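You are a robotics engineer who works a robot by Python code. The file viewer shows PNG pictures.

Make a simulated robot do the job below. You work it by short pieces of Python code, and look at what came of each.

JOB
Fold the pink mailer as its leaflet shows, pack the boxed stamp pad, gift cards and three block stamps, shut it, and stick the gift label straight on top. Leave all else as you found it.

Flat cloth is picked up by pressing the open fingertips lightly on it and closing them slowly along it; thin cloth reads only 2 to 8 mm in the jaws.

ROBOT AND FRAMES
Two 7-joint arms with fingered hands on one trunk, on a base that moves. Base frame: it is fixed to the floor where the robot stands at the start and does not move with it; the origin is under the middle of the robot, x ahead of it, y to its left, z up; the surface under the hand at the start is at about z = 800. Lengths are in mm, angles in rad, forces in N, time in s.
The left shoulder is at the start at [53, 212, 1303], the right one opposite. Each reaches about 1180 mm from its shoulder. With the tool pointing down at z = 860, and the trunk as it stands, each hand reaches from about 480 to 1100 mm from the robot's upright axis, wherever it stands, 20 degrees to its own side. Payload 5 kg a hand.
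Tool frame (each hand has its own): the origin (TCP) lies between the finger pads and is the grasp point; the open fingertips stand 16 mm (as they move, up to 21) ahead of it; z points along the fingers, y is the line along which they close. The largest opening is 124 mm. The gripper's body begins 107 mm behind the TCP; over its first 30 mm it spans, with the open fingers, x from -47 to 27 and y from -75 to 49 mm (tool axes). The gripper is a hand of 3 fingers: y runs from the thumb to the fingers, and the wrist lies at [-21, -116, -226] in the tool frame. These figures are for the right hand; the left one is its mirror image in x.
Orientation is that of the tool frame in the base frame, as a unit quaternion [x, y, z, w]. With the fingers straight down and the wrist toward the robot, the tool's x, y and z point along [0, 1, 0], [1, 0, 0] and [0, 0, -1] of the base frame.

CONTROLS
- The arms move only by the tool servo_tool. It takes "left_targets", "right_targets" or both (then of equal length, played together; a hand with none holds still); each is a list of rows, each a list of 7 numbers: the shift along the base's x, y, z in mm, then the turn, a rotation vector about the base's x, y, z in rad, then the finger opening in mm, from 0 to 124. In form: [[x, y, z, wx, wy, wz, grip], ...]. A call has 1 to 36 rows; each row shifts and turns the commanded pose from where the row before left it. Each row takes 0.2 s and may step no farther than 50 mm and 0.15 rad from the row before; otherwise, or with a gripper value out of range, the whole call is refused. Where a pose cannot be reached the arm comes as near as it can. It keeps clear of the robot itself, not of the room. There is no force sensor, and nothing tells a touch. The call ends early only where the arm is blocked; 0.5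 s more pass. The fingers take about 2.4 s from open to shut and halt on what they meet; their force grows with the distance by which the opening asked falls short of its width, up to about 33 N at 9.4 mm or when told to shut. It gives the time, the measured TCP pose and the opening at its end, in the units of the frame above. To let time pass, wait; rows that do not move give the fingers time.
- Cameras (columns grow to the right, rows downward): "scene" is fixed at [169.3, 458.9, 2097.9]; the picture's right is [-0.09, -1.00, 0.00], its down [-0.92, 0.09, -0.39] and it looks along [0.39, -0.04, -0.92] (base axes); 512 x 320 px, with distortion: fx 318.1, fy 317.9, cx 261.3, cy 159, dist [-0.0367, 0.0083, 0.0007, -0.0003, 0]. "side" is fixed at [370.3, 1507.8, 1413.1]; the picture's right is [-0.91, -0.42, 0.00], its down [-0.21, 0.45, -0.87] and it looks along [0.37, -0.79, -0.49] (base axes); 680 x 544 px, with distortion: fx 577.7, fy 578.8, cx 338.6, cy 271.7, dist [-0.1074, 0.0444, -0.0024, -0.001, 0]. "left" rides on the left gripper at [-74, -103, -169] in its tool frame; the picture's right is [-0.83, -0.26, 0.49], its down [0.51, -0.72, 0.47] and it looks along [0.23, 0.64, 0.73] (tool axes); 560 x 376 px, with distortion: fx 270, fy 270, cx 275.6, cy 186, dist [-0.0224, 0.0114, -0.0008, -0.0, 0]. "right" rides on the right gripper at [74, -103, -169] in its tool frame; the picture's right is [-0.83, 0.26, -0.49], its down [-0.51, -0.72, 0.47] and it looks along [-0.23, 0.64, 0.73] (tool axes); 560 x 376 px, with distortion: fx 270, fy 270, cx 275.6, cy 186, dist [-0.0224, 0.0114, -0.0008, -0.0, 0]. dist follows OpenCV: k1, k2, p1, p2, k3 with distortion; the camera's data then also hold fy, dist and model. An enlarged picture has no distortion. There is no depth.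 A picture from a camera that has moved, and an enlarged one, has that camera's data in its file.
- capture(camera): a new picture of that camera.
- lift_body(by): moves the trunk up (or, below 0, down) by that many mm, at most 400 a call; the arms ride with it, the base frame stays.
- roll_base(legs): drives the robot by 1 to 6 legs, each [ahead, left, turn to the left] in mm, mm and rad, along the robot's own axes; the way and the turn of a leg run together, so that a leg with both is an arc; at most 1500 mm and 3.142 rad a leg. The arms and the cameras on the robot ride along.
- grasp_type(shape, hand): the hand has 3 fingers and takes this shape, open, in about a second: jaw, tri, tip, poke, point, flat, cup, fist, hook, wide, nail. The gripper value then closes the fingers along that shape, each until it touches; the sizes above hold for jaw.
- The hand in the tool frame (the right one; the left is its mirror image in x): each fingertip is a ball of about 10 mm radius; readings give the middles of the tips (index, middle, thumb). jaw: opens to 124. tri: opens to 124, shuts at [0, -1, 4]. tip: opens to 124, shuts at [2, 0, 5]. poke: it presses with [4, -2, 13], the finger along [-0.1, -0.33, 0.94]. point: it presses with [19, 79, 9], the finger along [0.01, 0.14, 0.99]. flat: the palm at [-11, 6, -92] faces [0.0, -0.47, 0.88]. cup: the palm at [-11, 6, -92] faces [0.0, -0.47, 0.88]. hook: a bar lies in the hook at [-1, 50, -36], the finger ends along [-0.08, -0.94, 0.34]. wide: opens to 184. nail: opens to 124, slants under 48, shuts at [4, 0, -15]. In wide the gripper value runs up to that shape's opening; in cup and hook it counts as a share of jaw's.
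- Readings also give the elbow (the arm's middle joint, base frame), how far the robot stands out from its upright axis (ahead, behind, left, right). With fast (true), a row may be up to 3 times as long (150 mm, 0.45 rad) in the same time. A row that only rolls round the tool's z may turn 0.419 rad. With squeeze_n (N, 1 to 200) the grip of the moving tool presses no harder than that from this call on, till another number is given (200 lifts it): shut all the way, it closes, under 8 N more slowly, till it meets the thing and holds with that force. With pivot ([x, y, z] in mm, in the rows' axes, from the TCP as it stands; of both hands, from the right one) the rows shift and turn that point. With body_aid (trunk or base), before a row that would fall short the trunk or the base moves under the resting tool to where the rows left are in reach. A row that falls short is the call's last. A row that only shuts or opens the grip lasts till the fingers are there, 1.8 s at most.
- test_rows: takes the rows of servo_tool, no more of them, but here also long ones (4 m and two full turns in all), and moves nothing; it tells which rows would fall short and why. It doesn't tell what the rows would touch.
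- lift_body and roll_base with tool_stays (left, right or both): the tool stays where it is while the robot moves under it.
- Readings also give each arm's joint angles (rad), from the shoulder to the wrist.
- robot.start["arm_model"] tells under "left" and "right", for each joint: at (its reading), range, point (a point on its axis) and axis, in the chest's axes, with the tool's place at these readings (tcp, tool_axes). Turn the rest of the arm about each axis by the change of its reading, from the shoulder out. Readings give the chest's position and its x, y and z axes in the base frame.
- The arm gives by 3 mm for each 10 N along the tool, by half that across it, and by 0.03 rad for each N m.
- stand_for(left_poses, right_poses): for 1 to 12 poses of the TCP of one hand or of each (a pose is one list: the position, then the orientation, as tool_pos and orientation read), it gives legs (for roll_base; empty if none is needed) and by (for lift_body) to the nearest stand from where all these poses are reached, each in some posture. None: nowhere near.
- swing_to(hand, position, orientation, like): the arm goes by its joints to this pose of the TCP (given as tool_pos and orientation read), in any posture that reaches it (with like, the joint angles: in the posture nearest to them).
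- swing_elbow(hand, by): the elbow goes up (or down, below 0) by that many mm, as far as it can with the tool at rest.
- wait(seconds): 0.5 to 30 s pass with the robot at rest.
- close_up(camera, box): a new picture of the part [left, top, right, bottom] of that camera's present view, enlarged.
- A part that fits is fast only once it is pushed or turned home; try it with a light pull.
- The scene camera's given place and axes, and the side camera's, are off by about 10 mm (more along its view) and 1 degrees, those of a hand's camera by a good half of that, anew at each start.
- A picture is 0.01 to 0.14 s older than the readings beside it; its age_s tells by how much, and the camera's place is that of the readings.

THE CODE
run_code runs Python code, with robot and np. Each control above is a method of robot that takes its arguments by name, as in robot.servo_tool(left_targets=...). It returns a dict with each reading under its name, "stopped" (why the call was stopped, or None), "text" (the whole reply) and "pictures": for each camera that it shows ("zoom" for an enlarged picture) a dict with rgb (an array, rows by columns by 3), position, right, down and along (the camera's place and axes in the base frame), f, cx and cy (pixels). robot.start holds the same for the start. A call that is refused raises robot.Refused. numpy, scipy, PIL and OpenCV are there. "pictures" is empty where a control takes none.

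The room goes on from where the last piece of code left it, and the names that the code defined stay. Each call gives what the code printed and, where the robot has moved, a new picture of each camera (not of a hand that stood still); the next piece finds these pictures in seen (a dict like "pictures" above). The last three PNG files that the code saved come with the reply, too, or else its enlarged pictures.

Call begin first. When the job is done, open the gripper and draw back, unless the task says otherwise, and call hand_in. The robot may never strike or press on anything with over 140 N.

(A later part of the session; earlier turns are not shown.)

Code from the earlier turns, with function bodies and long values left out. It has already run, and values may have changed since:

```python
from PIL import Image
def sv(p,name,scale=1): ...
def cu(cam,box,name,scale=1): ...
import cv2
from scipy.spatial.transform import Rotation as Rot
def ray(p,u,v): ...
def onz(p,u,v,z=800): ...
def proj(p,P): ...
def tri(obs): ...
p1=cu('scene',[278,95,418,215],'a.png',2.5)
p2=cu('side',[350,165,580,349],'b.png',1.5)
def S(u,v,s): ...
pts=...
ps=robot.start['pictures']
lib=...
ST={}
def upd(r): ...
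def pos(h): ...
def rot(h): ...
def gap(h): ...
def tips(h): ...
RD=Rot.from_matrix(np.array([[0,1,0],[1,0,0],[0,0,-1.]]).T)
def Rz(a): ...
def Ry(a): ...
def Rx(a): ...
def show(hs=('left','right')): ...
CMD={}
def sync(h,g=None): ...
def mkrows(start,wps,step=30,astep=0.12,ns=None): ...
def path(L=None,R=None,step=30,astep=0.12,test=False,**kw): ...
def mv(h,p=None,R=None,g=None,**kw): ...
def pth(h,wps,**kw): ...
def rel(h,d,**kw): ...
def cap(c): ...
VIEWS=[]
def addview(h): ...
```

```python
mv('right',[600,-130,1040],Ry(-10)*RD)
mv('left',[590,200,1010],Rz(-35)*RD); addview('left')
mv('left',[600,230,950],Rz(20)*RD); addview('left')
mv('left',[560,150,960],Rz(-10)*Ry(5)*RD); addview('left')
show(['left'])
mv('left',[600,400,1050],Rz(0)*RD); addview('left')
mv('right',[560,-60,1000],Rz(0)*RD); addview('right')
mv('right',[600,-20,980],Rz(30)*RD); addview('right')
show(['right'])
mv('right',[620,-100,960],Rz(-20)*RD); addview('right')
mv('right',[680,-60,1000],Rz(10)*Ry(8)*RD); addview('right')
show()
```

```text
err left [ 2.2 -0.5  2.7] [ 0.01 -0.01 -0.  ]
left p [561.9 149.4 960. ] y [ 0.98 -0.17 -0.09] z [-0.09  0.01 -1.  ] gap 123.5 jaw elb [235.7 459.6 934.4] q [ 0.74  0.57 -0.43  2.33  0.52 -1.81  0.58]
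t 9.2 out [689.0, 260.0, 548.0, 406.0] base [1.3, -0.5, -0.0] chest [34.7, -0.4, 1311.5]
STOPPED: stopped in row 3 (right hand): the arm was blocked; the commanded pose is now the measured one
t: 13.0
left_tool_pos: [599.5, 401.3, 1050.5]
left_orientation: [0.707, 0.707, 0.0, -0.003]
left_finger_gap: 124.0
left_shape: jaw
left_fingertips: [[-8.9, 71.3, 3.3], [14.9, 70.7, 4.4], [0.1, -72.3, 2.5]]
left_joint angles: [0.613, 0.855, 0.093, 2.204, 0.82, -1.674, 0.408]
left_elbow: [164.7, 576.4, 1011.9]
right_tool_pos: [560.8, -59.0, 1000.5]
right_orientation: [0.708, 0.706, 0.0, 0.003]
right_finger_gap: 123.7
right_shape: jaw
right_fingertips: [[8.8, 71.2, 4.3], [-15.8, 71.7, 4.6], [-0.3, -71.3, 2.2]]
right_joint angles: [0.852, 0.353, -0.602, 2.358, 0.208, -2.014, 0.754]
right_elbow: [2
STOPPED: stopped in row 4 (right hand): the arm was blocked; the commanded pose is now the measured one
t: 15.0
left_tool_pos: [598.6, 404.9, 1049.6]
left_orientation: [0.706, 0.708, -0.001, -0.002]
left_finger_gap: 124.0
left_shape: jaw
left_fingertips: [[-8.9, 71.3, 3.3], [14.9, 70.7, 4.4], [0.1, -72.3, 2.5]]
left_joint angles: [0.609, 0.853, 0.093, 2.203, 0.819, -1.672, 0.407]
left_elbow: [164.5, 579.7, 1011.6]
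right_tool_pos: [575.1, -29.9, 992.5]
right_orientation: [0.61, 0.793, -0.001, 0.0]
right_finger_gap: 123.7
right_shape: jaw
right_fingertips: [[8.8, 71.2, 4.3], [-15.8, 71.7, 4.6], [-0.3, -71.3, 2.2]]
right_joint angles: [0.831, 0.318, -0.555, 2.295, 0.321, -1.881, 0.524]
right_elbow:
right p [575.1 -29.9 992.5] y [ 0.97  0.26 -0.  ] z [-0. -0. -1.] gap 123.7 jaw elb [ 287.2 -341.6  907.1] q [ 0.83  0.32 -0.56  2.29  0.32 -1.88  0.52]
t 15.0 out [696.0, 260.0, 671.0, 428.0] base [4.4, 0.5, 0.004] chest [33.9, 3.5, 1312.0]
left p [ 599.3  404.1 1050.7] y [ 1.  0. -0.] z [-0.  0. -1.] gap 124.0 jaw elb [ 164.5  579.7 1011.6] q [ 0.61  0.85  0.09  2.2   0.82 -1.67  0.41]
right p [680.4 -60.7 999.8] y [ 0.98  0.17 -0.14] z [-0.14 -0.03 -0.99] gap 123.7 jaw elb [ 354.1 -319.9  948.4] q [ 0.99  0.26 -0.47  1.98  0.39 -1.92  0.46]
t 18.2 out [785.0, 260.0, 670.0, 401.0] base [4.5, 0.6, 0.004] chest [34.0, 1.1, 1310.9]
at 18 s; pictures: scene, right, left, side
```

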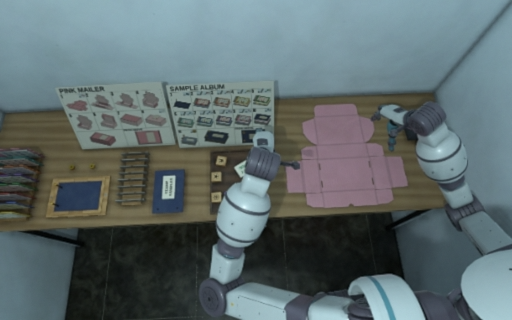

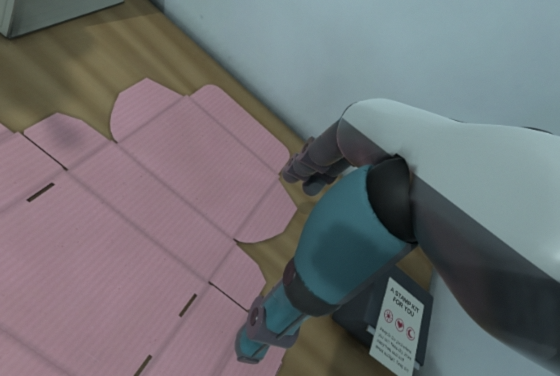

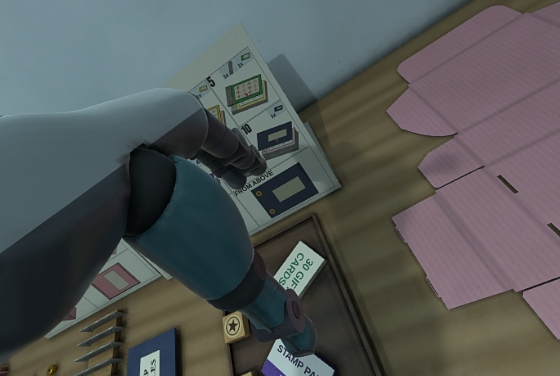

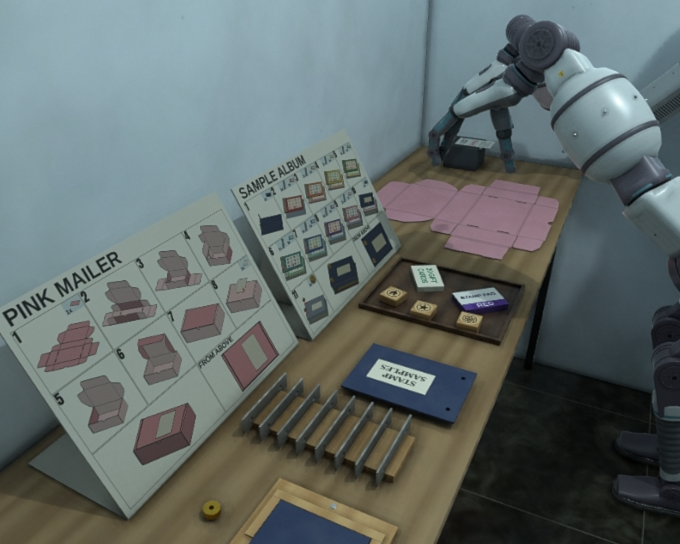

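```python
lib=lib.replace("""            print(r['text'][:600])
            for h in W: sync(h,out[h][0][min(i+35,n-1)][6])
            return False""","""            for h in W: sync(h,out[h][0][min(i+35,n-1)][6])
            show(); raise RuntimeError('stopped')""").replace("ST={}\n","").replace("CMD={}\n","")
open('lib1.py','w').write(lib); exec(lib)
r=upd(robot.roll_base(legs=[[0,130,0]])); sync('left'); sync('right'); show()
r=robot.test_rows(right_targets=[[-50,0,-100,0,0,0,124]]); print(r)
```

```text
left p [ 598.   534.2 1051. ] y [ 1.  0. -0.] z [-0.  0. -1.] gap 124.0 jaw elb [ 163.9  706.7 1012.4] q [ 0.61  0.85  0.09  2.2   0.82 -1.67  0.41]
right p [680.2  69.5 999.5] y [ 0.98  0.17 -0.14] z [-0.13 -0.02 -0.99] gap 123.7 jaw elb [ 354.8 -187.3  945. ] q [ 0.99  0.26 -0.47  1.98  0.39 -1.92  0.46]
t 20.5 out [785.0, 260.0, 670.0, 401.0] base [0.2, 134.1, -0.004] chest [34.0, 131.8, 1311.3]
{'stopped': None, 'text': 'every row is in reach\nright fingertips at the last pose, as now bent (base frame): [[698.0, 90.0, 886.0], [703.0, 66.0, 885.0], [560.0, 57.0, 907.0]]', 'every row is in reach': '', 'right fingertips at the last pose, as now bent (base frame)': [[698.0, 90.0, 886.0], [703.0, 66.0, 885.0], [560.0, 57.0, 907.0]], 'pictures': {}}
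at 20 s; pictures: scene, right, left, side
```

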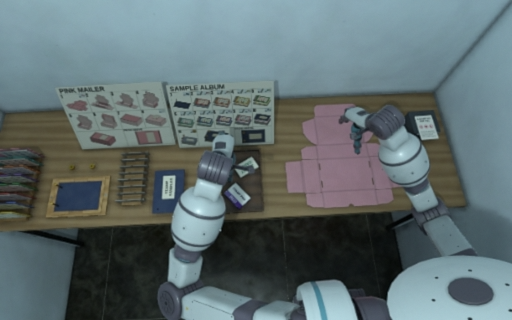

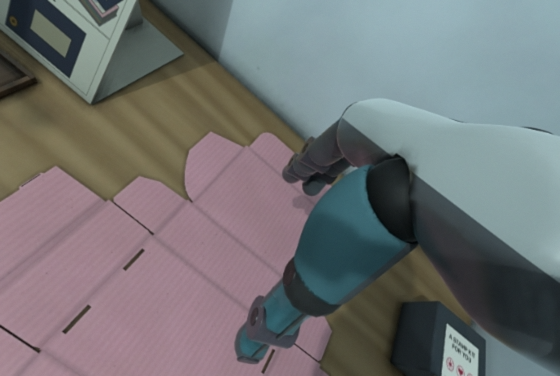

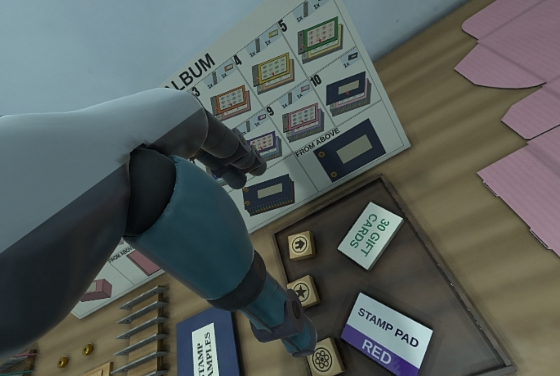

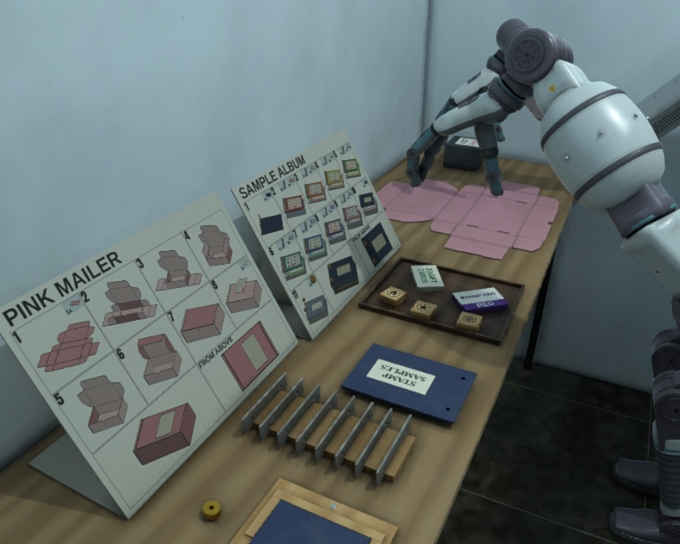

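```python
from scipy.optimize import least_squares
addview('right'); addview('left')
def projN(p,P):
    q=np.asarray(P,float)-np.array(p['position'])
    w=q@np.array(p['along']); x=q@np.array(p['right'])/w; y=q@np.array(p['down'])/w
    if 'dist' in p and p['dist'] is not None:
        k1,k2,p1_,p2_,k3=p['dist']; r2=x*x+y*y; f=1+k1*r2+k2*r2*r2
        x,y=x*f+2*p1_*x*y+p2_*(r2+2*x*x), y*f+p1_*(r2+2*y*y)+2*p2_*x*y
    uv=np.stack([p['cx']+p['f']*x,p['cy']+p.get('fy',p['f'])*y],-1)
    uv[w<=0]=-1e4
    return uv
def ortho(p,z,xr=(400,1000),yr=(-260,360),s=2):
    X,Y=np.meshgrid(xr[1]-np.arange(int((xr[1]-xr[0])*s))/s,yr[1]-np.arange(int((yr[1]-yr[0])*s))/s,indexing='ij')
    uv=projN(p,np.stack([X,Y,np.full_like(X,z)],-1)).astype(np.float32)
    return cv2.remap(np.asarray(p['rgb']).astype(np.uint8),uv[...,0],uv[...,1],cv2.INTER_CUBIC)
def pk(im):
    im=cv2.GaussianBlur(im.astype(np.float32),(0,0),1.5); return im[...,0]*0.5+im[...,2]*0.5-im[...,1]*0.5
ref=ortho(p1,802); rp=pk(ref)
pinkm=((ref[...,0].astype(int)-ref[...,1]>12)&(ref[...,2].astype(int)-ref[...,1]>0)).astype(np.uint8)
pinkm=cv2.morphologyEx(pinkm,cv2.MORPH_OPEN,np.ones((15,15)))
m=cv2.dilate(pinkm,np.ones((15,15)))
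fe=cv2.goodFeaturesToTrack(rp,50,0.02,30,mask=m,blockSize=15)[:,0].astype(int)
allv=[('scene',p1),('side',p2)]+[(h,p) for h,p,_,_ in VIEWS]
OBS=[]
for vi,(c,p) in enumerate(allv):
    o=pk(ortho(p,802)); 
    # coarse global shift first
    M=[]
    for fi,(u,v) in enumerate(fe):
        T=rp[v-28:v+29,u-28:u+29]; R_=90
        u0,v0=max(u-28-R_,0),max(v-28-R_,0)
        Sg=o[v0:v+29+R_,u0:u+29+R_]
        if T.shape!=(57,57): continue
        cc=cv2.matchTemplate(Sg,T,cv2.TM_CCOEFF_NORMED); _,mx,_,loc=cv2.minMaxLoc(cc)
        if mx>0.88: M.append((fi,u0+loc[0]+28,v0+loc[1]+28,mx))
    M=np.array(M)
    if len(M)<4: print(vi,c,'few'); continue
    A,inl=cv2.estimateAffinePartial2D(fe[M[:,0].astype(int)].astype(np.float32),M[:,1:3].astype(np.float32),method=cv2.RANSAC,ransacReprojThreshold=9)
    n=0
    for (fi,u,v,mx),i in zip(M,inl[:,0]):
        if i: OBS.append((vi,int(fi),projN(p,np.array([[1000-v/2,360-u/2,802]]))[0])); n+=1
    print(vi,c,len(M),n)
vis=ref.copy()
for i,(u,v) in enumerate(fe): cv2.circle(vis,(int(u),int(v)),5,(255,255,0),1); cv2.putText(vis,str(i),(int(u)+5,int(v)),0,0.6,(255,255,255),1)
Image.fromarray(vis).resize((930,900)).save('a.png')
```

```text
0 scene 50 50
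1 side 46 42
2 left 27 16
3 right 32 15
4 left 34 17
5 right 33 15
6 left 42 30
7 left 31 14
8 left 40 24
9 left 28 19
10 right 40 22
11 right 43 29
12 right 31 12
13 right 35 19
14 right 34 16
15 left 18 10
at 20 s; pictures: a.png
```

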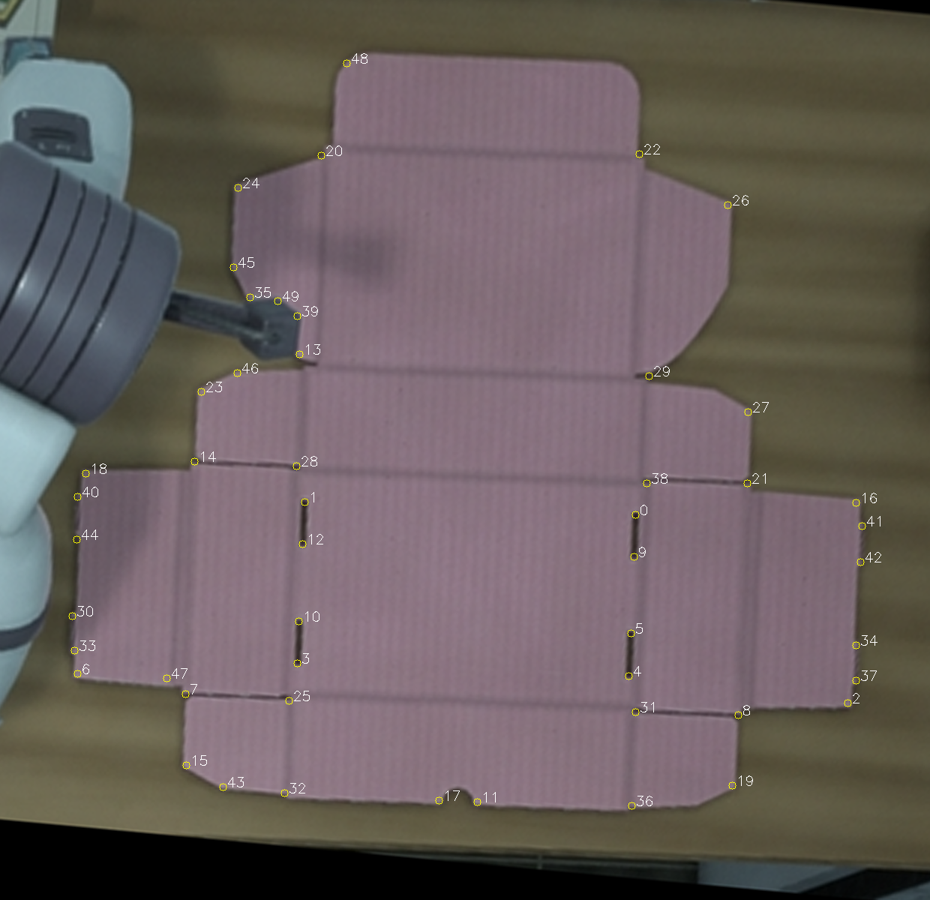

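```python
def corr(p,d):
    # d: shift (camera axes, mm) and rotvec (camera axes)
    M=np.stack([p['right'],p['down'],p['along']],1).astype(float)
    q=dict(p); q['position']=np.array(p['position'])+M@d[:3]
    M2=M@Rot.from_rotvec(d[3:]).as_matrix()
    q['right'],q['down'],q['along']=M2[:,0],M2[:,1],M2[:,2]; return q
bad={35,49,39,13,45,44,40,30,33,41,42,34,37,47,46,43,48}
OB=[o for o in OBS if o[1] not in bad]
cams=['scene','side','left','right']
P0=np.stack([1000-fe[:,1]/2,360-fe[:,0]/2],1)
byv={}
for vi,fi,uv in OB: byv.setdefault(vi,[]).append((fi,uv))
byv={vi:(np.array([a for a,b in l]),np.array([b for a,b in l])) for vi,l in byv.items()}
def resid(x,detail=False):
    D=x[:24].reshape(4,6); z=x[24]; P=np.c_[x[25:].reshape(-1,2),np.full(len(P0),z)]
    rs=[]
    for vi,(fi,uv) in byv.items():
        c,p=allv[vi]; q=corr(p,D[cams.index(c)])
        e=(projN(q,P[fi])-uv)*np.linalg.norm(P[fi]-q['position'],axis=1)[:,None]/p['f']
        rs.append(e.ravel()/0.7)
        if detail: print(vi,c,np.round(np.sqrt((e**2).mean()),2),np.round(e.mean(0),2))
    for i in range(4):
        s=1 if i<2 else 0.55
        rs.append(D[i,:3]/(8*s)); rs.append(D[i,3:]/(0.012*s))
    rs.append((x[25:]-P0.ravel())/200)
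    return np.concatenate(rs)
x0=np.r_[np.zeros(24),802,P0.ravel()]
sol=least_squares(resid,x0,loss='soft_l1',x_scale='jac')
resid(sol.x,True)
CAL={c:sol.x[:24].reshape(4,6)[i] for i,c in enumerate(cams)}
for c in cams: print(c,CAL[c][:3],np.degrees(CAL[c][3:]))
print('z',sol.x[24]); PF=sol.x[25:].reshape(-1,2)
for i in (28,38,25,31,1,12,10,3,0,9,5,4,32,36,22,20): print(i,PF[i])
```

```text
0 scene 0.23 [0. 0.]
1 side 0.22 [0.01 0.  ]
2 left 0.96 [1.27 0.21]
3 right 0.73 [-0.57 -0.56]
4 left 1.17 [-0.28 -1.48]
5 right 0.52 [ 0.43 -0.34]
6 left 0.51 [-0.25  0.19]
7 left 1.01 [-1.03  0.9 ]
8 left 1.17 [ 1.39 -0.32]
9 left 0.49 [-0.22  0.51]
10 right 0.57 [0.14 0.61]
11 right 0.7 [-0.11 -0.29]
12 right 0.65 [-0.8   0.35]
13 right 0.78 [ 0.08 -0.23]
14 right 0.78 [0.71 0.35]
15 left 1.01 [-0.97 -0.91]
scene [9.04 3.   7.89] [-0.75 -0.38 -0.33]
side [-1.12  0.29  1.34] [ 0.27 -0.38 -0.14]
left [3.72 6.73 4.35] [-1.08  0.39  0.62]
right [-1.73  3.33 -0.03] [ 0.31 -0.22  0.3 ]
z 799.3559462322322
28 [669.49 167.25]
38 [659.53 -63.87]
25 [515.09 170.25]
31 [509.26 -58.07]
1 [645.84 161.38]
12 [617.82 162.7 ]
10 [567.85 164.42]
3 [539.44 165.  ]
0 [638.77 -56.64]
9 [611.09 -55.86]
5 [561.15 -54.64]
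4 [532.57 -53.3 ]
32 [453.63 173.11]
36 [447.45 -56.48]
22 [875.2  -55.87]
20 [872.98 152.76]
at 20 s; pictures: none, as the robot has not moved
```

```python
lib2=r'''
def cap(c):
    r=robot.capture(camera=c); return corr(r['pictures'][c],CAL[c])
def cu(cam,box,name=None,scale=1):
    r=robot.close_up(camera=cam,box=[int(round(b)) for b in box]); p=corr(r['pictures']['zoom'],CAL[cam])
    if name: sv(p,name,scale); p['s']=scale
    return p
SZ={'scene':(512,320),'side':(680,544),'left':(560,376),'right':(560,376)}
def look(cam,P,w,name=None,scale=1.5):
    p=cap(cam); u,v=proj(p,P); d=(np.array(P)-p['position'])@p['along']
    W,H=SZ[cam]; hw=min(max(w/2*p['f']/d,W/12),W/2); hh=hw*H/W
    u=np.clip(u,hw,W-hw); v=np.clip(v,hh,H-hh)
    return cu(cam,[u-hw,v-hh,u+hw,v+hh],name,scale)
def Z(p,u,v,z): return onz(p,*S(u,v,p.get('s',1)),z)
def T(*obs): return tri([(p,*S(u,v,p.get('s',1))) for p,u,v in obs])
def shape(h,s):
    r=upd(robot.grasp_type(shape=s,hand=h)); CMD[h][2]=124 if s!='wide' else 184
    print(h,s,gap(h),ST[h+'_fingertips'])
'''
open('lib2.py','w').write(lib2); exec(lib2)
mv('right',[600,-130,920],RD)
shape('right','nail')
mv('right',g=30); print(gap('right'),ST['right_fingertips'])
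show()
pa=look('side',pos('right')+[0,0,30],250,'a.png')
pb=look('side',[590,300,800],150,'b.png')
pc=look('right',[640,-60,800],90,'c.png')
```

```text
right nail 116.1 [[-0.6, 70.8, 3.1], [-12.3, -4.7, -55.2], [-0.3, -71.3, 2.2]]
29.9 [[3.1, 23.5, -14.2], [-12.8, -4.3, -55.1], [2.9, -26.1, -17.1]]
left p [ 598.   533.7 1051.2] y [ 1.  0. -0.] z [-0.  0. -1.] gap 124.0 jaw elb [ 162.6  705.1 1012.1] q [ 0.61  0.85  0.09  2.2   0.82 -1.67  0.41]
right p [ 599.6 -130.7  918.4] y [ 1.   -0.   -0.01] z [-0.01  0.   -1.  ] gap 29.9 nail elb [ 156.8 -328.   906. ] q [ 0.53  0.56 -0.15  2.24  0.41 -1.63  0.45]
t 25.9 out [696.0, 260.0, 670.0, 550.0] base [0.2, 134.1, -0.004] chest [34.0, 131.3, 1311.3]
at 26 s; pictures: scene, right, side, a.png, b.png, c.png
```

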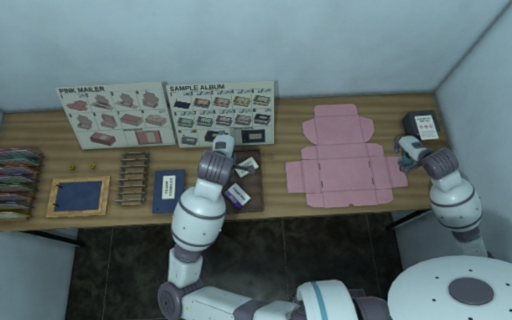

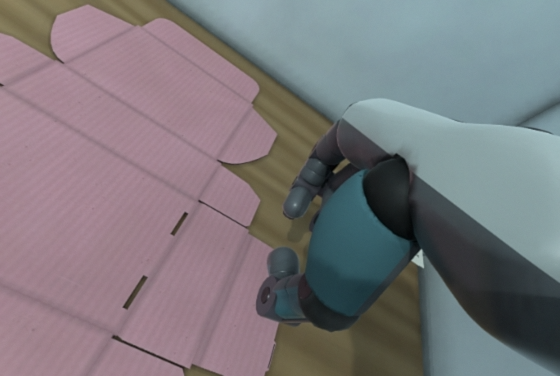

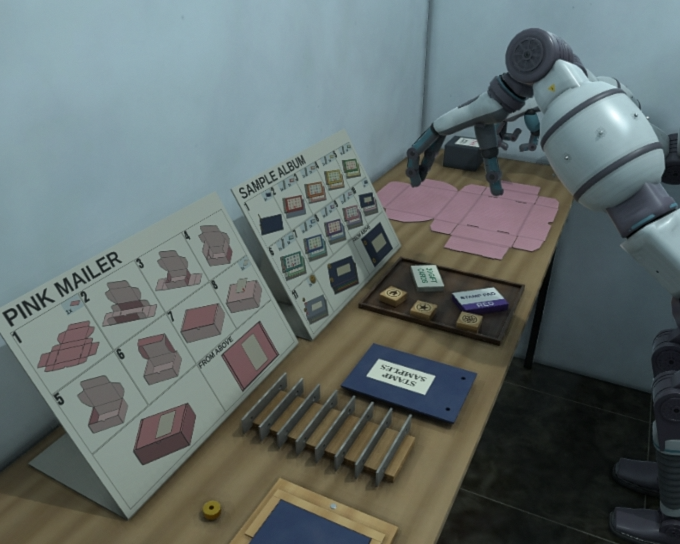

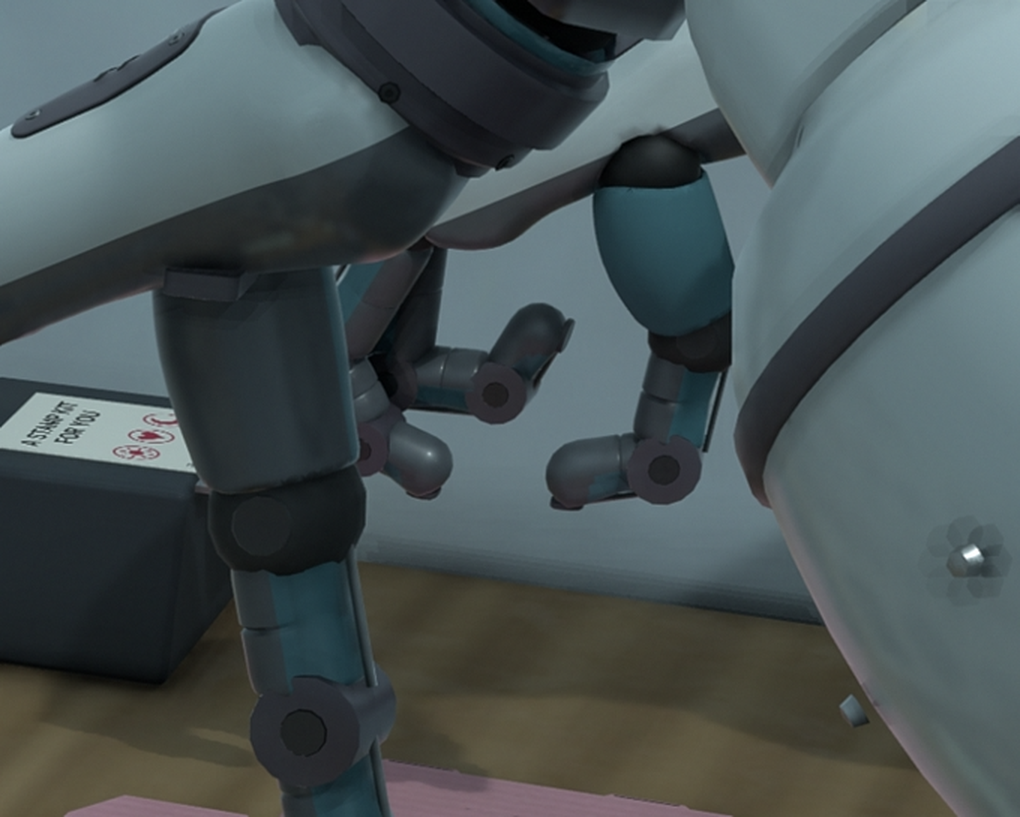

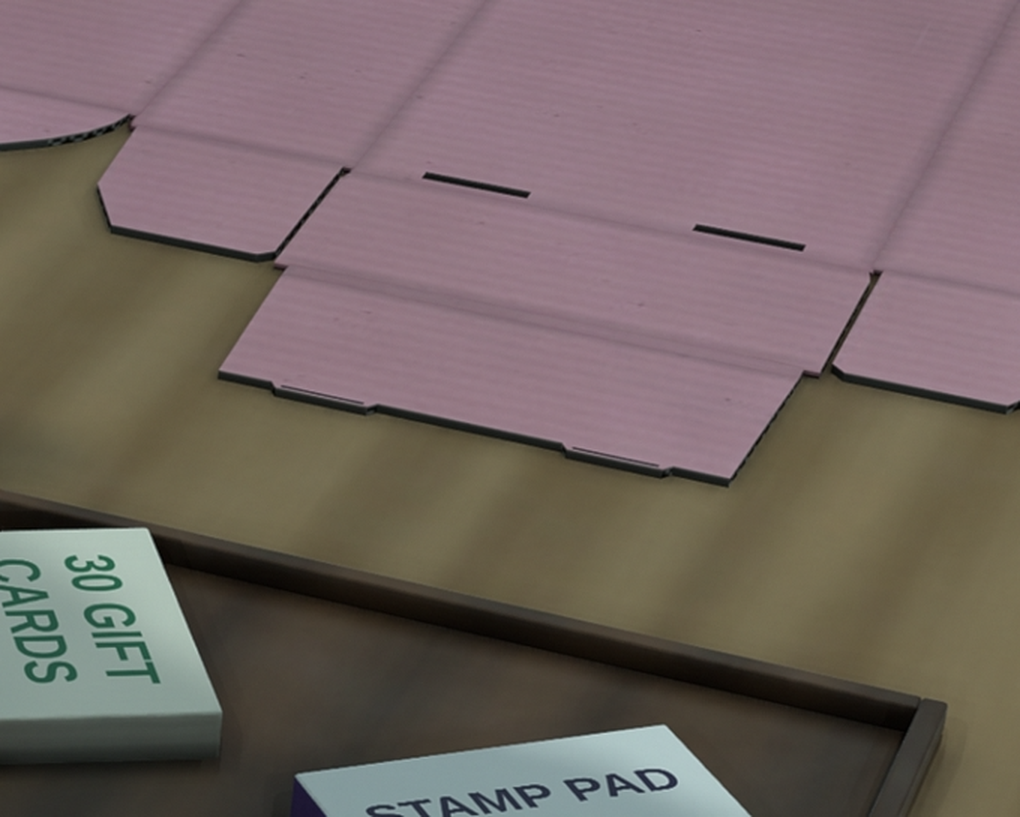

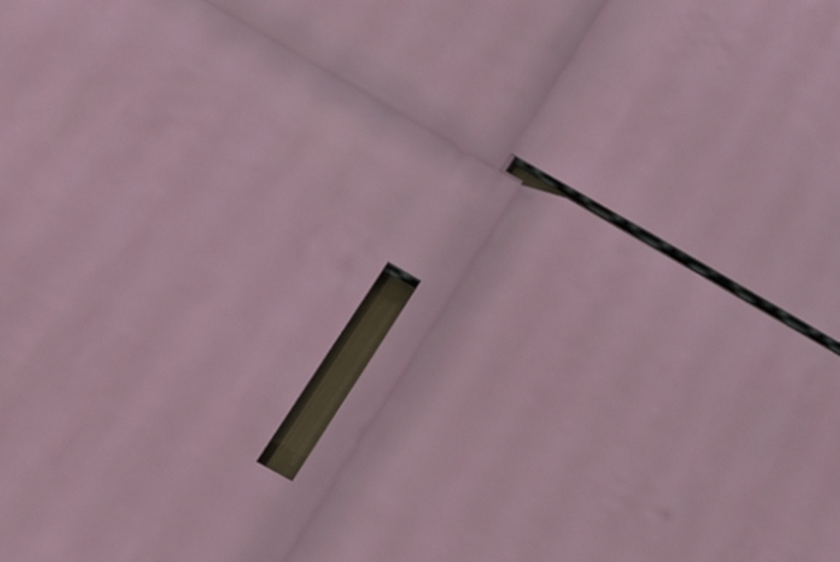

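```python
lib3=r'''
AM=robot.start['arm_model']
def chestT():
    return np.array(ST['chest position'],float),np.array(ST['chest axes'],float).T
def fk(h,q,ch=None):
    m=AM[h]; c,Mc=ch or chestT()
    Rr=Mc.copy(); t=c.copy(); P=[];A=[]
    for i in range(7):
        p=np.array(m['point'][i]); a=np.array(m['axis'][i]); a=a/np.linalg.norm(a)
        P.append(Rr@p+t); A.append(Rr@a)
        Ri=Rot.from_rotvec(a*(q[i]-m['at'][i])).as_matrix()
        t=t+Rr@(p-Ri@p); Rr=Rr@Ri
    return Rr@np.array(m['tcp'])+t,Rot.from_matrix(Rr@np.array(m['tool_axes']).T),np.array(P),np.array(A)
def ikstep(h,q,p,R,ch=None,it=20):
    q=np.array(q,float); rg=np.array(AM[h]['range'])
    for _ in range(it):
        pp,RR,P,A=fk(h,q,ch); e=np.r_[(p-pp)/1000,(R*RR.inv()).as_rotvec()*0.3]
        if np.linalg.norm(e)<2e-4: break
        J=np.r_[np.cross(A,(pp-P)/1000).T,A.T*0.3]
        w=np.ones(7)
        for _2 in range(3):
            Jw=J*w; dq=w*(Jw.T@np.linalg.solve(Jw@Jw.T+1e-5*np.eye(6),e))
            o=((q+dq<rg[:,0])|(q+dq>rg[:,1]))&(w>0)
            if not o.any(): break
            w[o]=0
        dq*=min(1,0.3/max(np.abs(dq).max(),1e-9)); q=np.clip(q+dq,rg[:,0],rg[:,1])
    return q,np.linalg.norm(e)*1000
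def simpath(h,wps,q=None,start=None,ch=None,verbose=True):
    q=np.array(ST[h+'_joint angles']) if q is None else np.array(q)
    p,R,_,_=fk(h,q,ch); out=[]
    for w in wps:
        rows,_,(p2,R2,_g)=mkrows([p,R,0],[w[:2]],30,0.12); emax=0
        for r in rows:
            p=p+np.array(r[:3]); R=Rot.from_rotvec(r[3:6])*R
            q,e=ikstep(h,q,p,R,ch); emax=max(emax,e); P=fk(h,q,ch)[2]; out.append((q.copy(),P,e))
        if verbose: print(h,'->',p,'q',q,'elb',P[3].round(),'wr',P[5].round(),'err',round(emax,1))
    return out
'''
open('lib3.py','w').write(lib3); exec(lib3)
for h in('left','right'):
    p,R,P,A=fk(h,ST[h+'_joint angles']); print(p-pos(h),(R*rot(h).inv()).as_rotvec(),P[3]); print(rot(h).inv().apply(P[4:]-pos(h)))
o=simpath('right',[([600,-130,920],RD)],q=[0.99,0.26,-0.47,1.98,0.39,-1.92,0.46])
ch0=(np.array(robot.start['chest position']),np.array(robot.start['chest axes']).T)
o=simpath('right',[([620,-130,1000],RD)],q=robot.start['right_joint angles'],ch=ch0)
o=simpath('left',[([640,250,1000],RD)],q=robot.start['left_joint angles'],ch=ch0)
```

```text
[0.58 0.75 0.13] [-0.  0. -0.] [ 162.91  706.45 1011.18]
[[ 141.   -315.41  -36.04]
 [  22.34 -115.16 -225.71]
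 [  22.29  -81.99 -181.77]]
[ 1.1  -0.9   1.86] [-0. -0.  0.] [ 157.38 -329.79  907.92]
[[-151.46 -319.28  -49.37]
 [ -22.04 -114.99 -227.31]
 [ -22.07  -81.76 -183.43]]
right -> [ 600. -130.  920.] q [ 0.53  0.57 -0.15  2.24  0.41 -1.63  0.45] elb [ 156. -332.  909.] wr [ 484. -151. 1146.] err 0.0
right -> [ 620. -130. 1000.] q [ 0.77  0.24 -0.3   2.25  0.16 -1.94  0.41] elb [ 269. -316.  888.] wr [ 504. -151. 1226.] err 0.0
left -> [ 640.  250. 1000.] q [ 0.78  0.66 -0.28  2.2   0.54 -1.72  0.58] elb [242. 496. 968.] wr [ 524.  271. 1226.] err 0.0
at 26 s; pictures: none, as the robot has not moved
```

```python
lib4=r'''
def clear(h,q,P):
    # clearances of elbow, forearm, wrist from the walls and table
    pts=[(P[3],88)]+[(P[3]+(P[5]-P[3])*f,r) for f,r in((0.3,60),(0.5,78),(0.7,70),(1.0,68))]+[((P[1]+P[3])/2,70)]
    c={'wall':min(p[1]-r+428 for p,r in pts),'back':min(985-p[0]-r for p,r in pts),
       'table':min(np.hypot(max(410-p[0],0),max(p[2]-800,0))-r for p,r in pts)}
    return c
def guard(h,wps,verbose=False):
    o=simpath(h,wps,verbose=verbose)
    c0=clear(h,None,fk(h,ST[h+'_joint angles'])[2])
    cs={k:round(min(clear(h,q,P)[k] for q,P,e in o)) for k in c0}
    em=max(e for q,P,e in o)
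    if verbose: print(cs,em)
    for k in cs:
        if cs[k]<15 and cs[k]<c0[k]-2: raise RuntimeError(f'guard {h} {cs}')
    if em>3: raise RuntimeError(f'guard {h} unreachable {em}')
    return o
if '_path0' not in globals(): _path0=path
def path(L=None,R=None,chk=True,**kw):
    if chk and not kw.get('test'):
        for h,w in(('left',L),('right',R)):
            if w is not None: guard(h,w)
    return _path0(L=L,R=R,**kw)
def roll(legs,**kw):
    r=upd(robot.roll_base(legs=legs,**kw)); sync('left'); sync('right'); return r
'''
open('lib4.py','w').write(lib4); exec(lib4)
roll([[-100,90,0]]); show()
cpos=cap('side')['position']
def facing(P):
    x=cpos-np.array(P); x/=np.linalg.norm(x); y=np.array([1,0,0.]); y-=x*(x@y); y/=np.linalg.norm(y)
    return Rot.from_matrix(np.stack([x,y,np.cross(x,y)],1))
Pt=np.array([620,560,1020.])
guard('left',[(Pt,facing(Pt-[0,0,-60]))],True)
mv('left',Pt,facing(Pt-[0,0,-60]))
def toolview(h,cam='side',yr=(-130,130),zr=(-190,40),s=2,x=0):
    c=pos(h)+rot(h).apply([0,np.mean(yr),np.mean(zr)])
    p=look(cam,c,(yr[1]-yr[0])*1.35)
    Zz,Yy=np.meshgrid(zr[0]+np.arange(int((zr[1]-zr[0])*s))/s,yr[0]+np.arange(int((yr[1]-yr[0])*s))/s,indexing='ij')
    Pw=pos(h)+rot(h).apply(np.stack([np.full_like(Zz,x),Yy,Zz],-1).reshape(-1,3))
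    uv=projN(p,Pw).reshape(*Zz.shape,2).astype(np.float32)
    im=cv2.remap(np.asarray(p['rgb']).astype(np.uint8),uv[...,0],uv[...,1],cv2.INTER_CUBIC)
    im=np.clip(im*1.5,0,255).astype(np.uint8); ov=im.copy()
    for y in range(-200,200,20):
        u=int((y-yr[0])*s); cv2.line(ov,(u,0),(u,im.shape[0]),(255,255,0) if y else (255,0,0),1)
        v=int((y-zr[0])*s); cv2.line(ov,(0,v),(im.shape[1],v),(255,255,0) if y else (255,0,0),1)
    im=cv2.addWeighted(im,0.75,ov,0.25,0)
    for t in ST[h+'_fingertips']: cv2.circle(im,(int((t[1]-yr[0])*s),int((t[2]-zr[0])*s)),2,(255,0,0),-1)
    cv2.putText(im,f"{ST[h+'_shape']} {gap(h)}",(5,20),0,0.7,(255,255,255),2)
    print(ST[h+'_shape'],gap(h),ST[h+'_fingertips'])
    return im
def grip(h,g,n=1,**kw):
    r=upd(robot.servo_tool(**{h+'_targets':[[0,0,0,0,0,0,g]]*n},**kw)); CMD[h][2]=g
    return gap(h)
ims=[toolview('left')]
grip('left',60);ims.append(toolview('left'))
grip('left',0);ims.append(toolview('left'))
shape('left','poke');ims.append(toolview('left'))
Image.fromarray(np.vstack([np.hstack(ims[:2]),np.hstack(ims[2:4])])).save('a.png')
ims=[]
shape('left','nail');grip('left',70);ims.append(toolview('left'))
grip('left',46);ims.append(toolview('left'))
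grip('left',20);ims.append(toolview('left'))
grip('left',0);ims.append(toolview('left'))
Image.fromarray(np.vstack([np.hstack(ims[:2]),np.hstack(ims[2:4])])).save('b.png')
```

```text
left p [ 499.6  622.3 1050.5] y [ 1.  0. -0.] z [-0.  0. -1.] gap 124.0 jaw elb [  64.9  792.9 1011.4] q [ 0.61  0.85  0.09  2.2   0.82 -1.67  0.41]
right p [500.3 -41.6 920.8] y [ 1.   -0.   -0.01] z [-0.01 -0.   -1.  ] gap 29.9 nail elb [  56.6 -243.2  905.8] q [ 0.53  0.56 -0.15  2.24  0.41 -1.64  0.45]
t 27.8 out [695.0, 260.0, 671.0, 550.0] base [-98.0, 221.6, 0.004] chest [-65.9, 220.0, 1311.3]
left -> [ 620.  560. 1020.] q [ 0.99  0.69 -0.48  2.    0.22 -1.82  0.56] elb [ 202.  722. 1015.] wr [ 502.  479. 1230.] err 0.0
{'wall': 839, 'back': 415, 'table': 211} 0.011099088649444155
jaw 124.0 [[-8.9, 71.3, 3.3], [14.9, 70.7, 4.4], [0.1, -72.3, 2.5]]
jaw 60.0 [[-7.7, 39.5, 4.6], [14.6, 39.0, 4.7], [-0.1, -40.8, 3.4]]
jaw 0.0 [[-7.1, 6.7, 4.6], [14.7, 2.5, 2.1], [0.5, -6.3, 1.6]]
left poke 0.0 [[-2.7, 7.8, 5.9], [13.2, -4.3, -50.7], [-15.3, -0.1, -44.0]]
poke 0.0 [[-2.7, 7.8, 5.9], [13.2, -4.3, -50.7], [-15.3, -0.1, -44.0]]
left nail 112.7 [[-1.5, 62.4, 5.2], [13.1, -4.9, -57.1], [-1.6, -67.4, 4.4]]
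nail 70.9 [[-0.4, 44.9, 4.1], [12.0, -4.9, -56.8], [0.2, -45.2, 1.8]]
nail 45.4 [[-4.2, 32.1, -15.2], [12.4, -5.1, -56.6], [-3.3, -33.2, -16.8]]
nail 18.3 [[-5.2, 20.5, -14.9], [13.0, -4.0, -56.9], [-3.6, -21.1, -16.2]]
nail 0.0 [[-7.4, 4.4, -14.6], [12.4, -5.2, -61.0], [-3.5, -8.4, -17.2]]
at 45 s; pictures: scene, right, left, side, a.png, b.png
```

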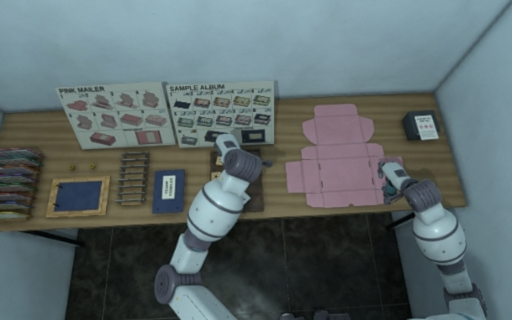

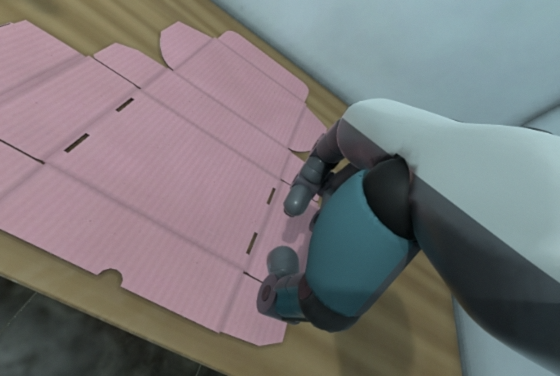

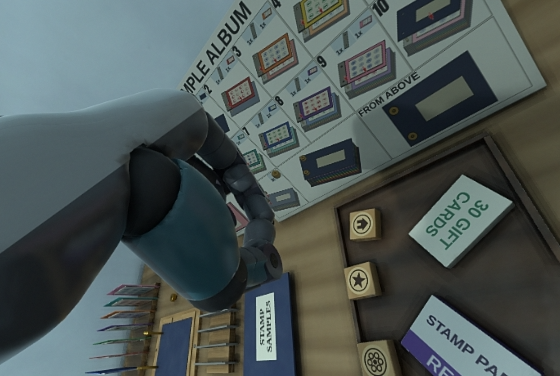

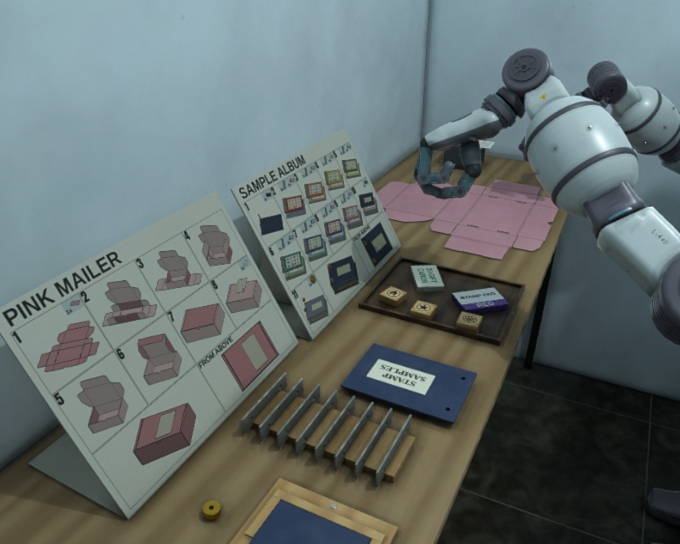

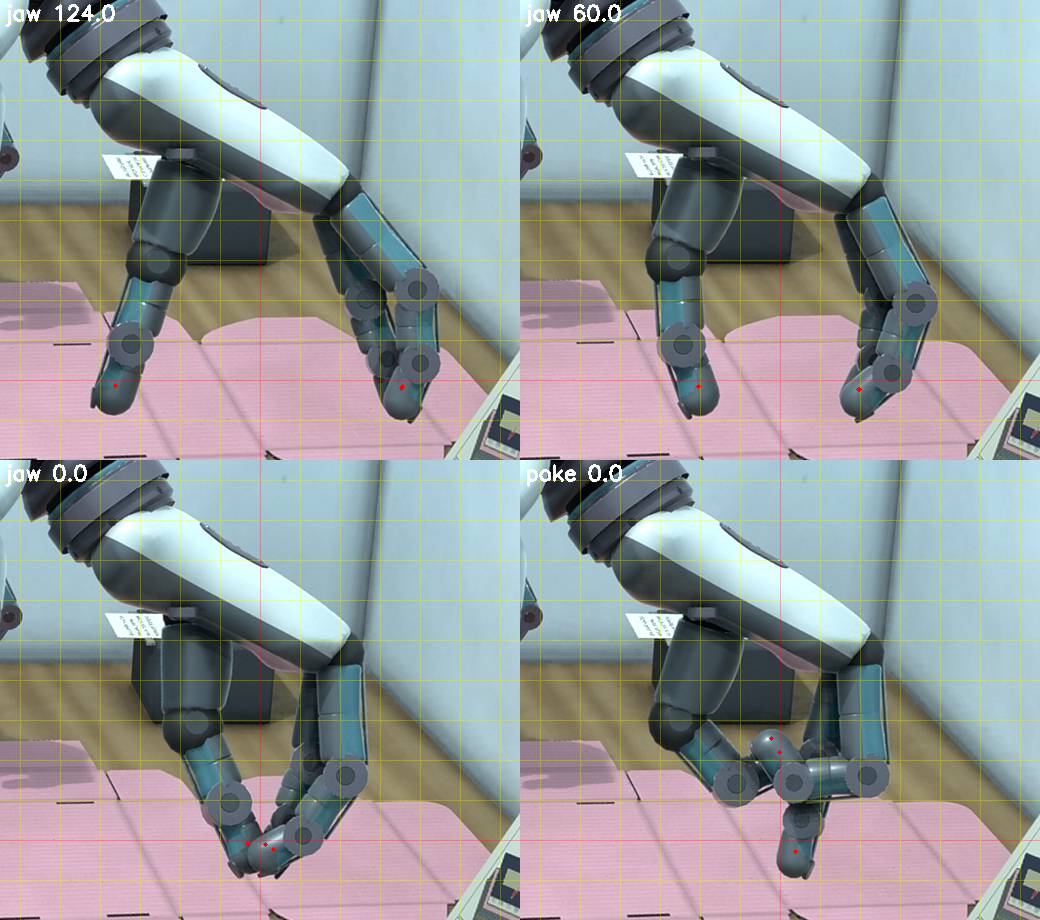

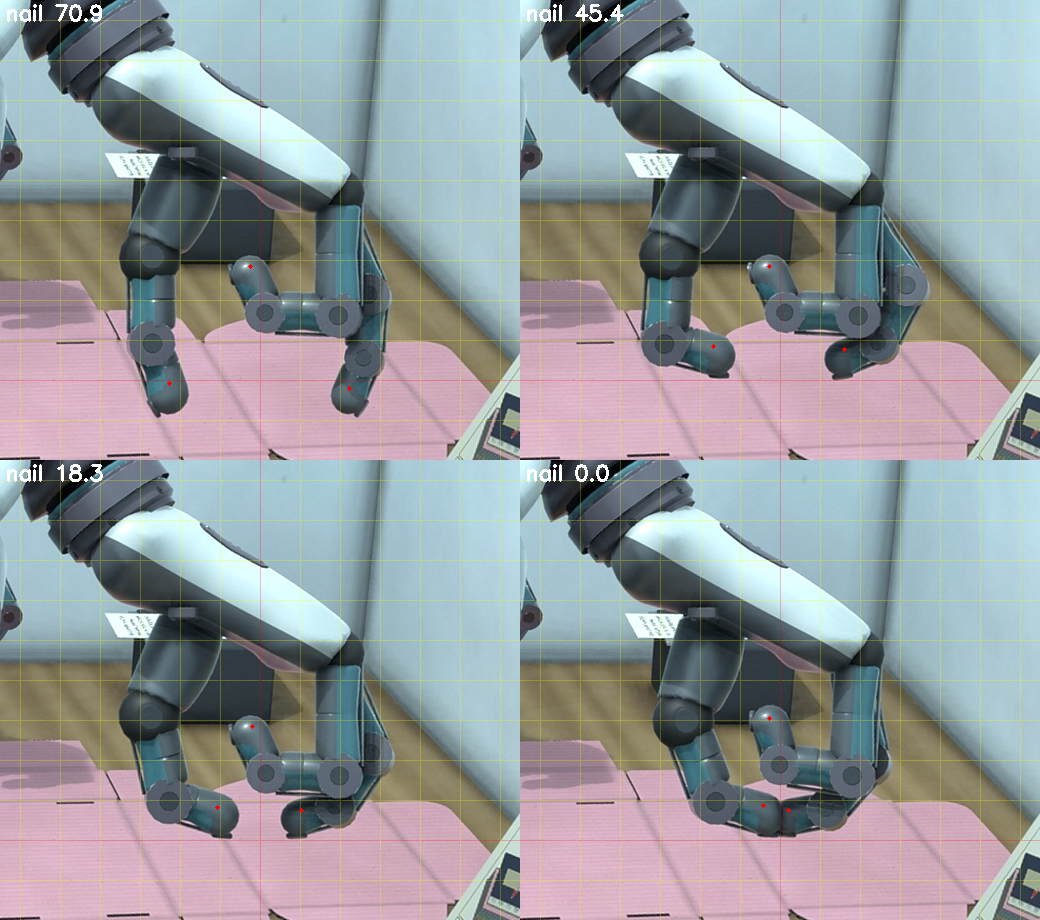

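```python
shape('left','jaw')
mv('left',[560,470,1020],RD)
mv('right',[480,-120,1000],RD)
def orthoF(p,c,ang,z,vr,ur,s=3,grid=20):
    V,U=np.meshgrid(vr[1]-np.arange(int((vr[1]-vr[0])*s))/s,ur[1]-np.arange(int((ur[1]-ur[0])*s))/s,indexing='ij')
    ca,sa=np.cos(np.radians(ang)),np.sin(np.radians(ang))
    Pw=np.stack([c[0]+ca*V-sa*U,c[1]+sa*V+ca*U,np.full_like(V,z)],-1)
    uv=projN(p,Pw).astype(np.float32)
    im=cv2.remap(np.asarray(p['rgb']).astype(np.uint8),uv[...,0],uv[...,1],cv2.INTER_CUBIC)
    im=np.clip(im*1.4,0,255).astype(np.uint8); ov=im.copy()
    if grid:
        for y in range(-1200,1200,grid):
            u=int(round((ur[1]-y)*s)); cv2.line(ov,(u,0),(u,im.shape[0]),(0,255,255) if y%100 else (0,0,255),1)
            v=int(round((vr[1]-y)*s)); cv2.line(ov,(0,v),(im.shape[1],v),(0,255,255) if y%100 else (0,0,255),1)
        im=cv2.addWeighted(im,0.8,ov,0.2,0)
        for y in range(-1200,1200,grid*2):
            u=int(round((ur[1]-y)*s));v=int(round((vr[1]-y)*s))
            cv2.putText(im,str(y),(u-10,12),0,0.4,(255,255,255),1); cv2.putText(im,str(y),(0,v+4),0,0.4,(255,255,255),1)
    return im
pa=look('scene',[590,130,800],440); pb=look('scene',[820,50,800],440)
Image.fromarray(orthoF(pa,(588.4,53.9),-1.8,799.4,(-160,160),(-20,280),3.2)).save('a.png')
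Image.fromarray(orthoF(pb,(588.4,53.9),-1.8,799.4,(100,380),(-190,190),3)).save('b.png')
```

```text
left jaw 112.3 [[-8.5, 67.7, 5.1], [16.8, 60.6, 4.8], [-0.2, -70.2, 3.0]]
at 51 s; pictures: scene, right, left, side, a.png, b.png
```

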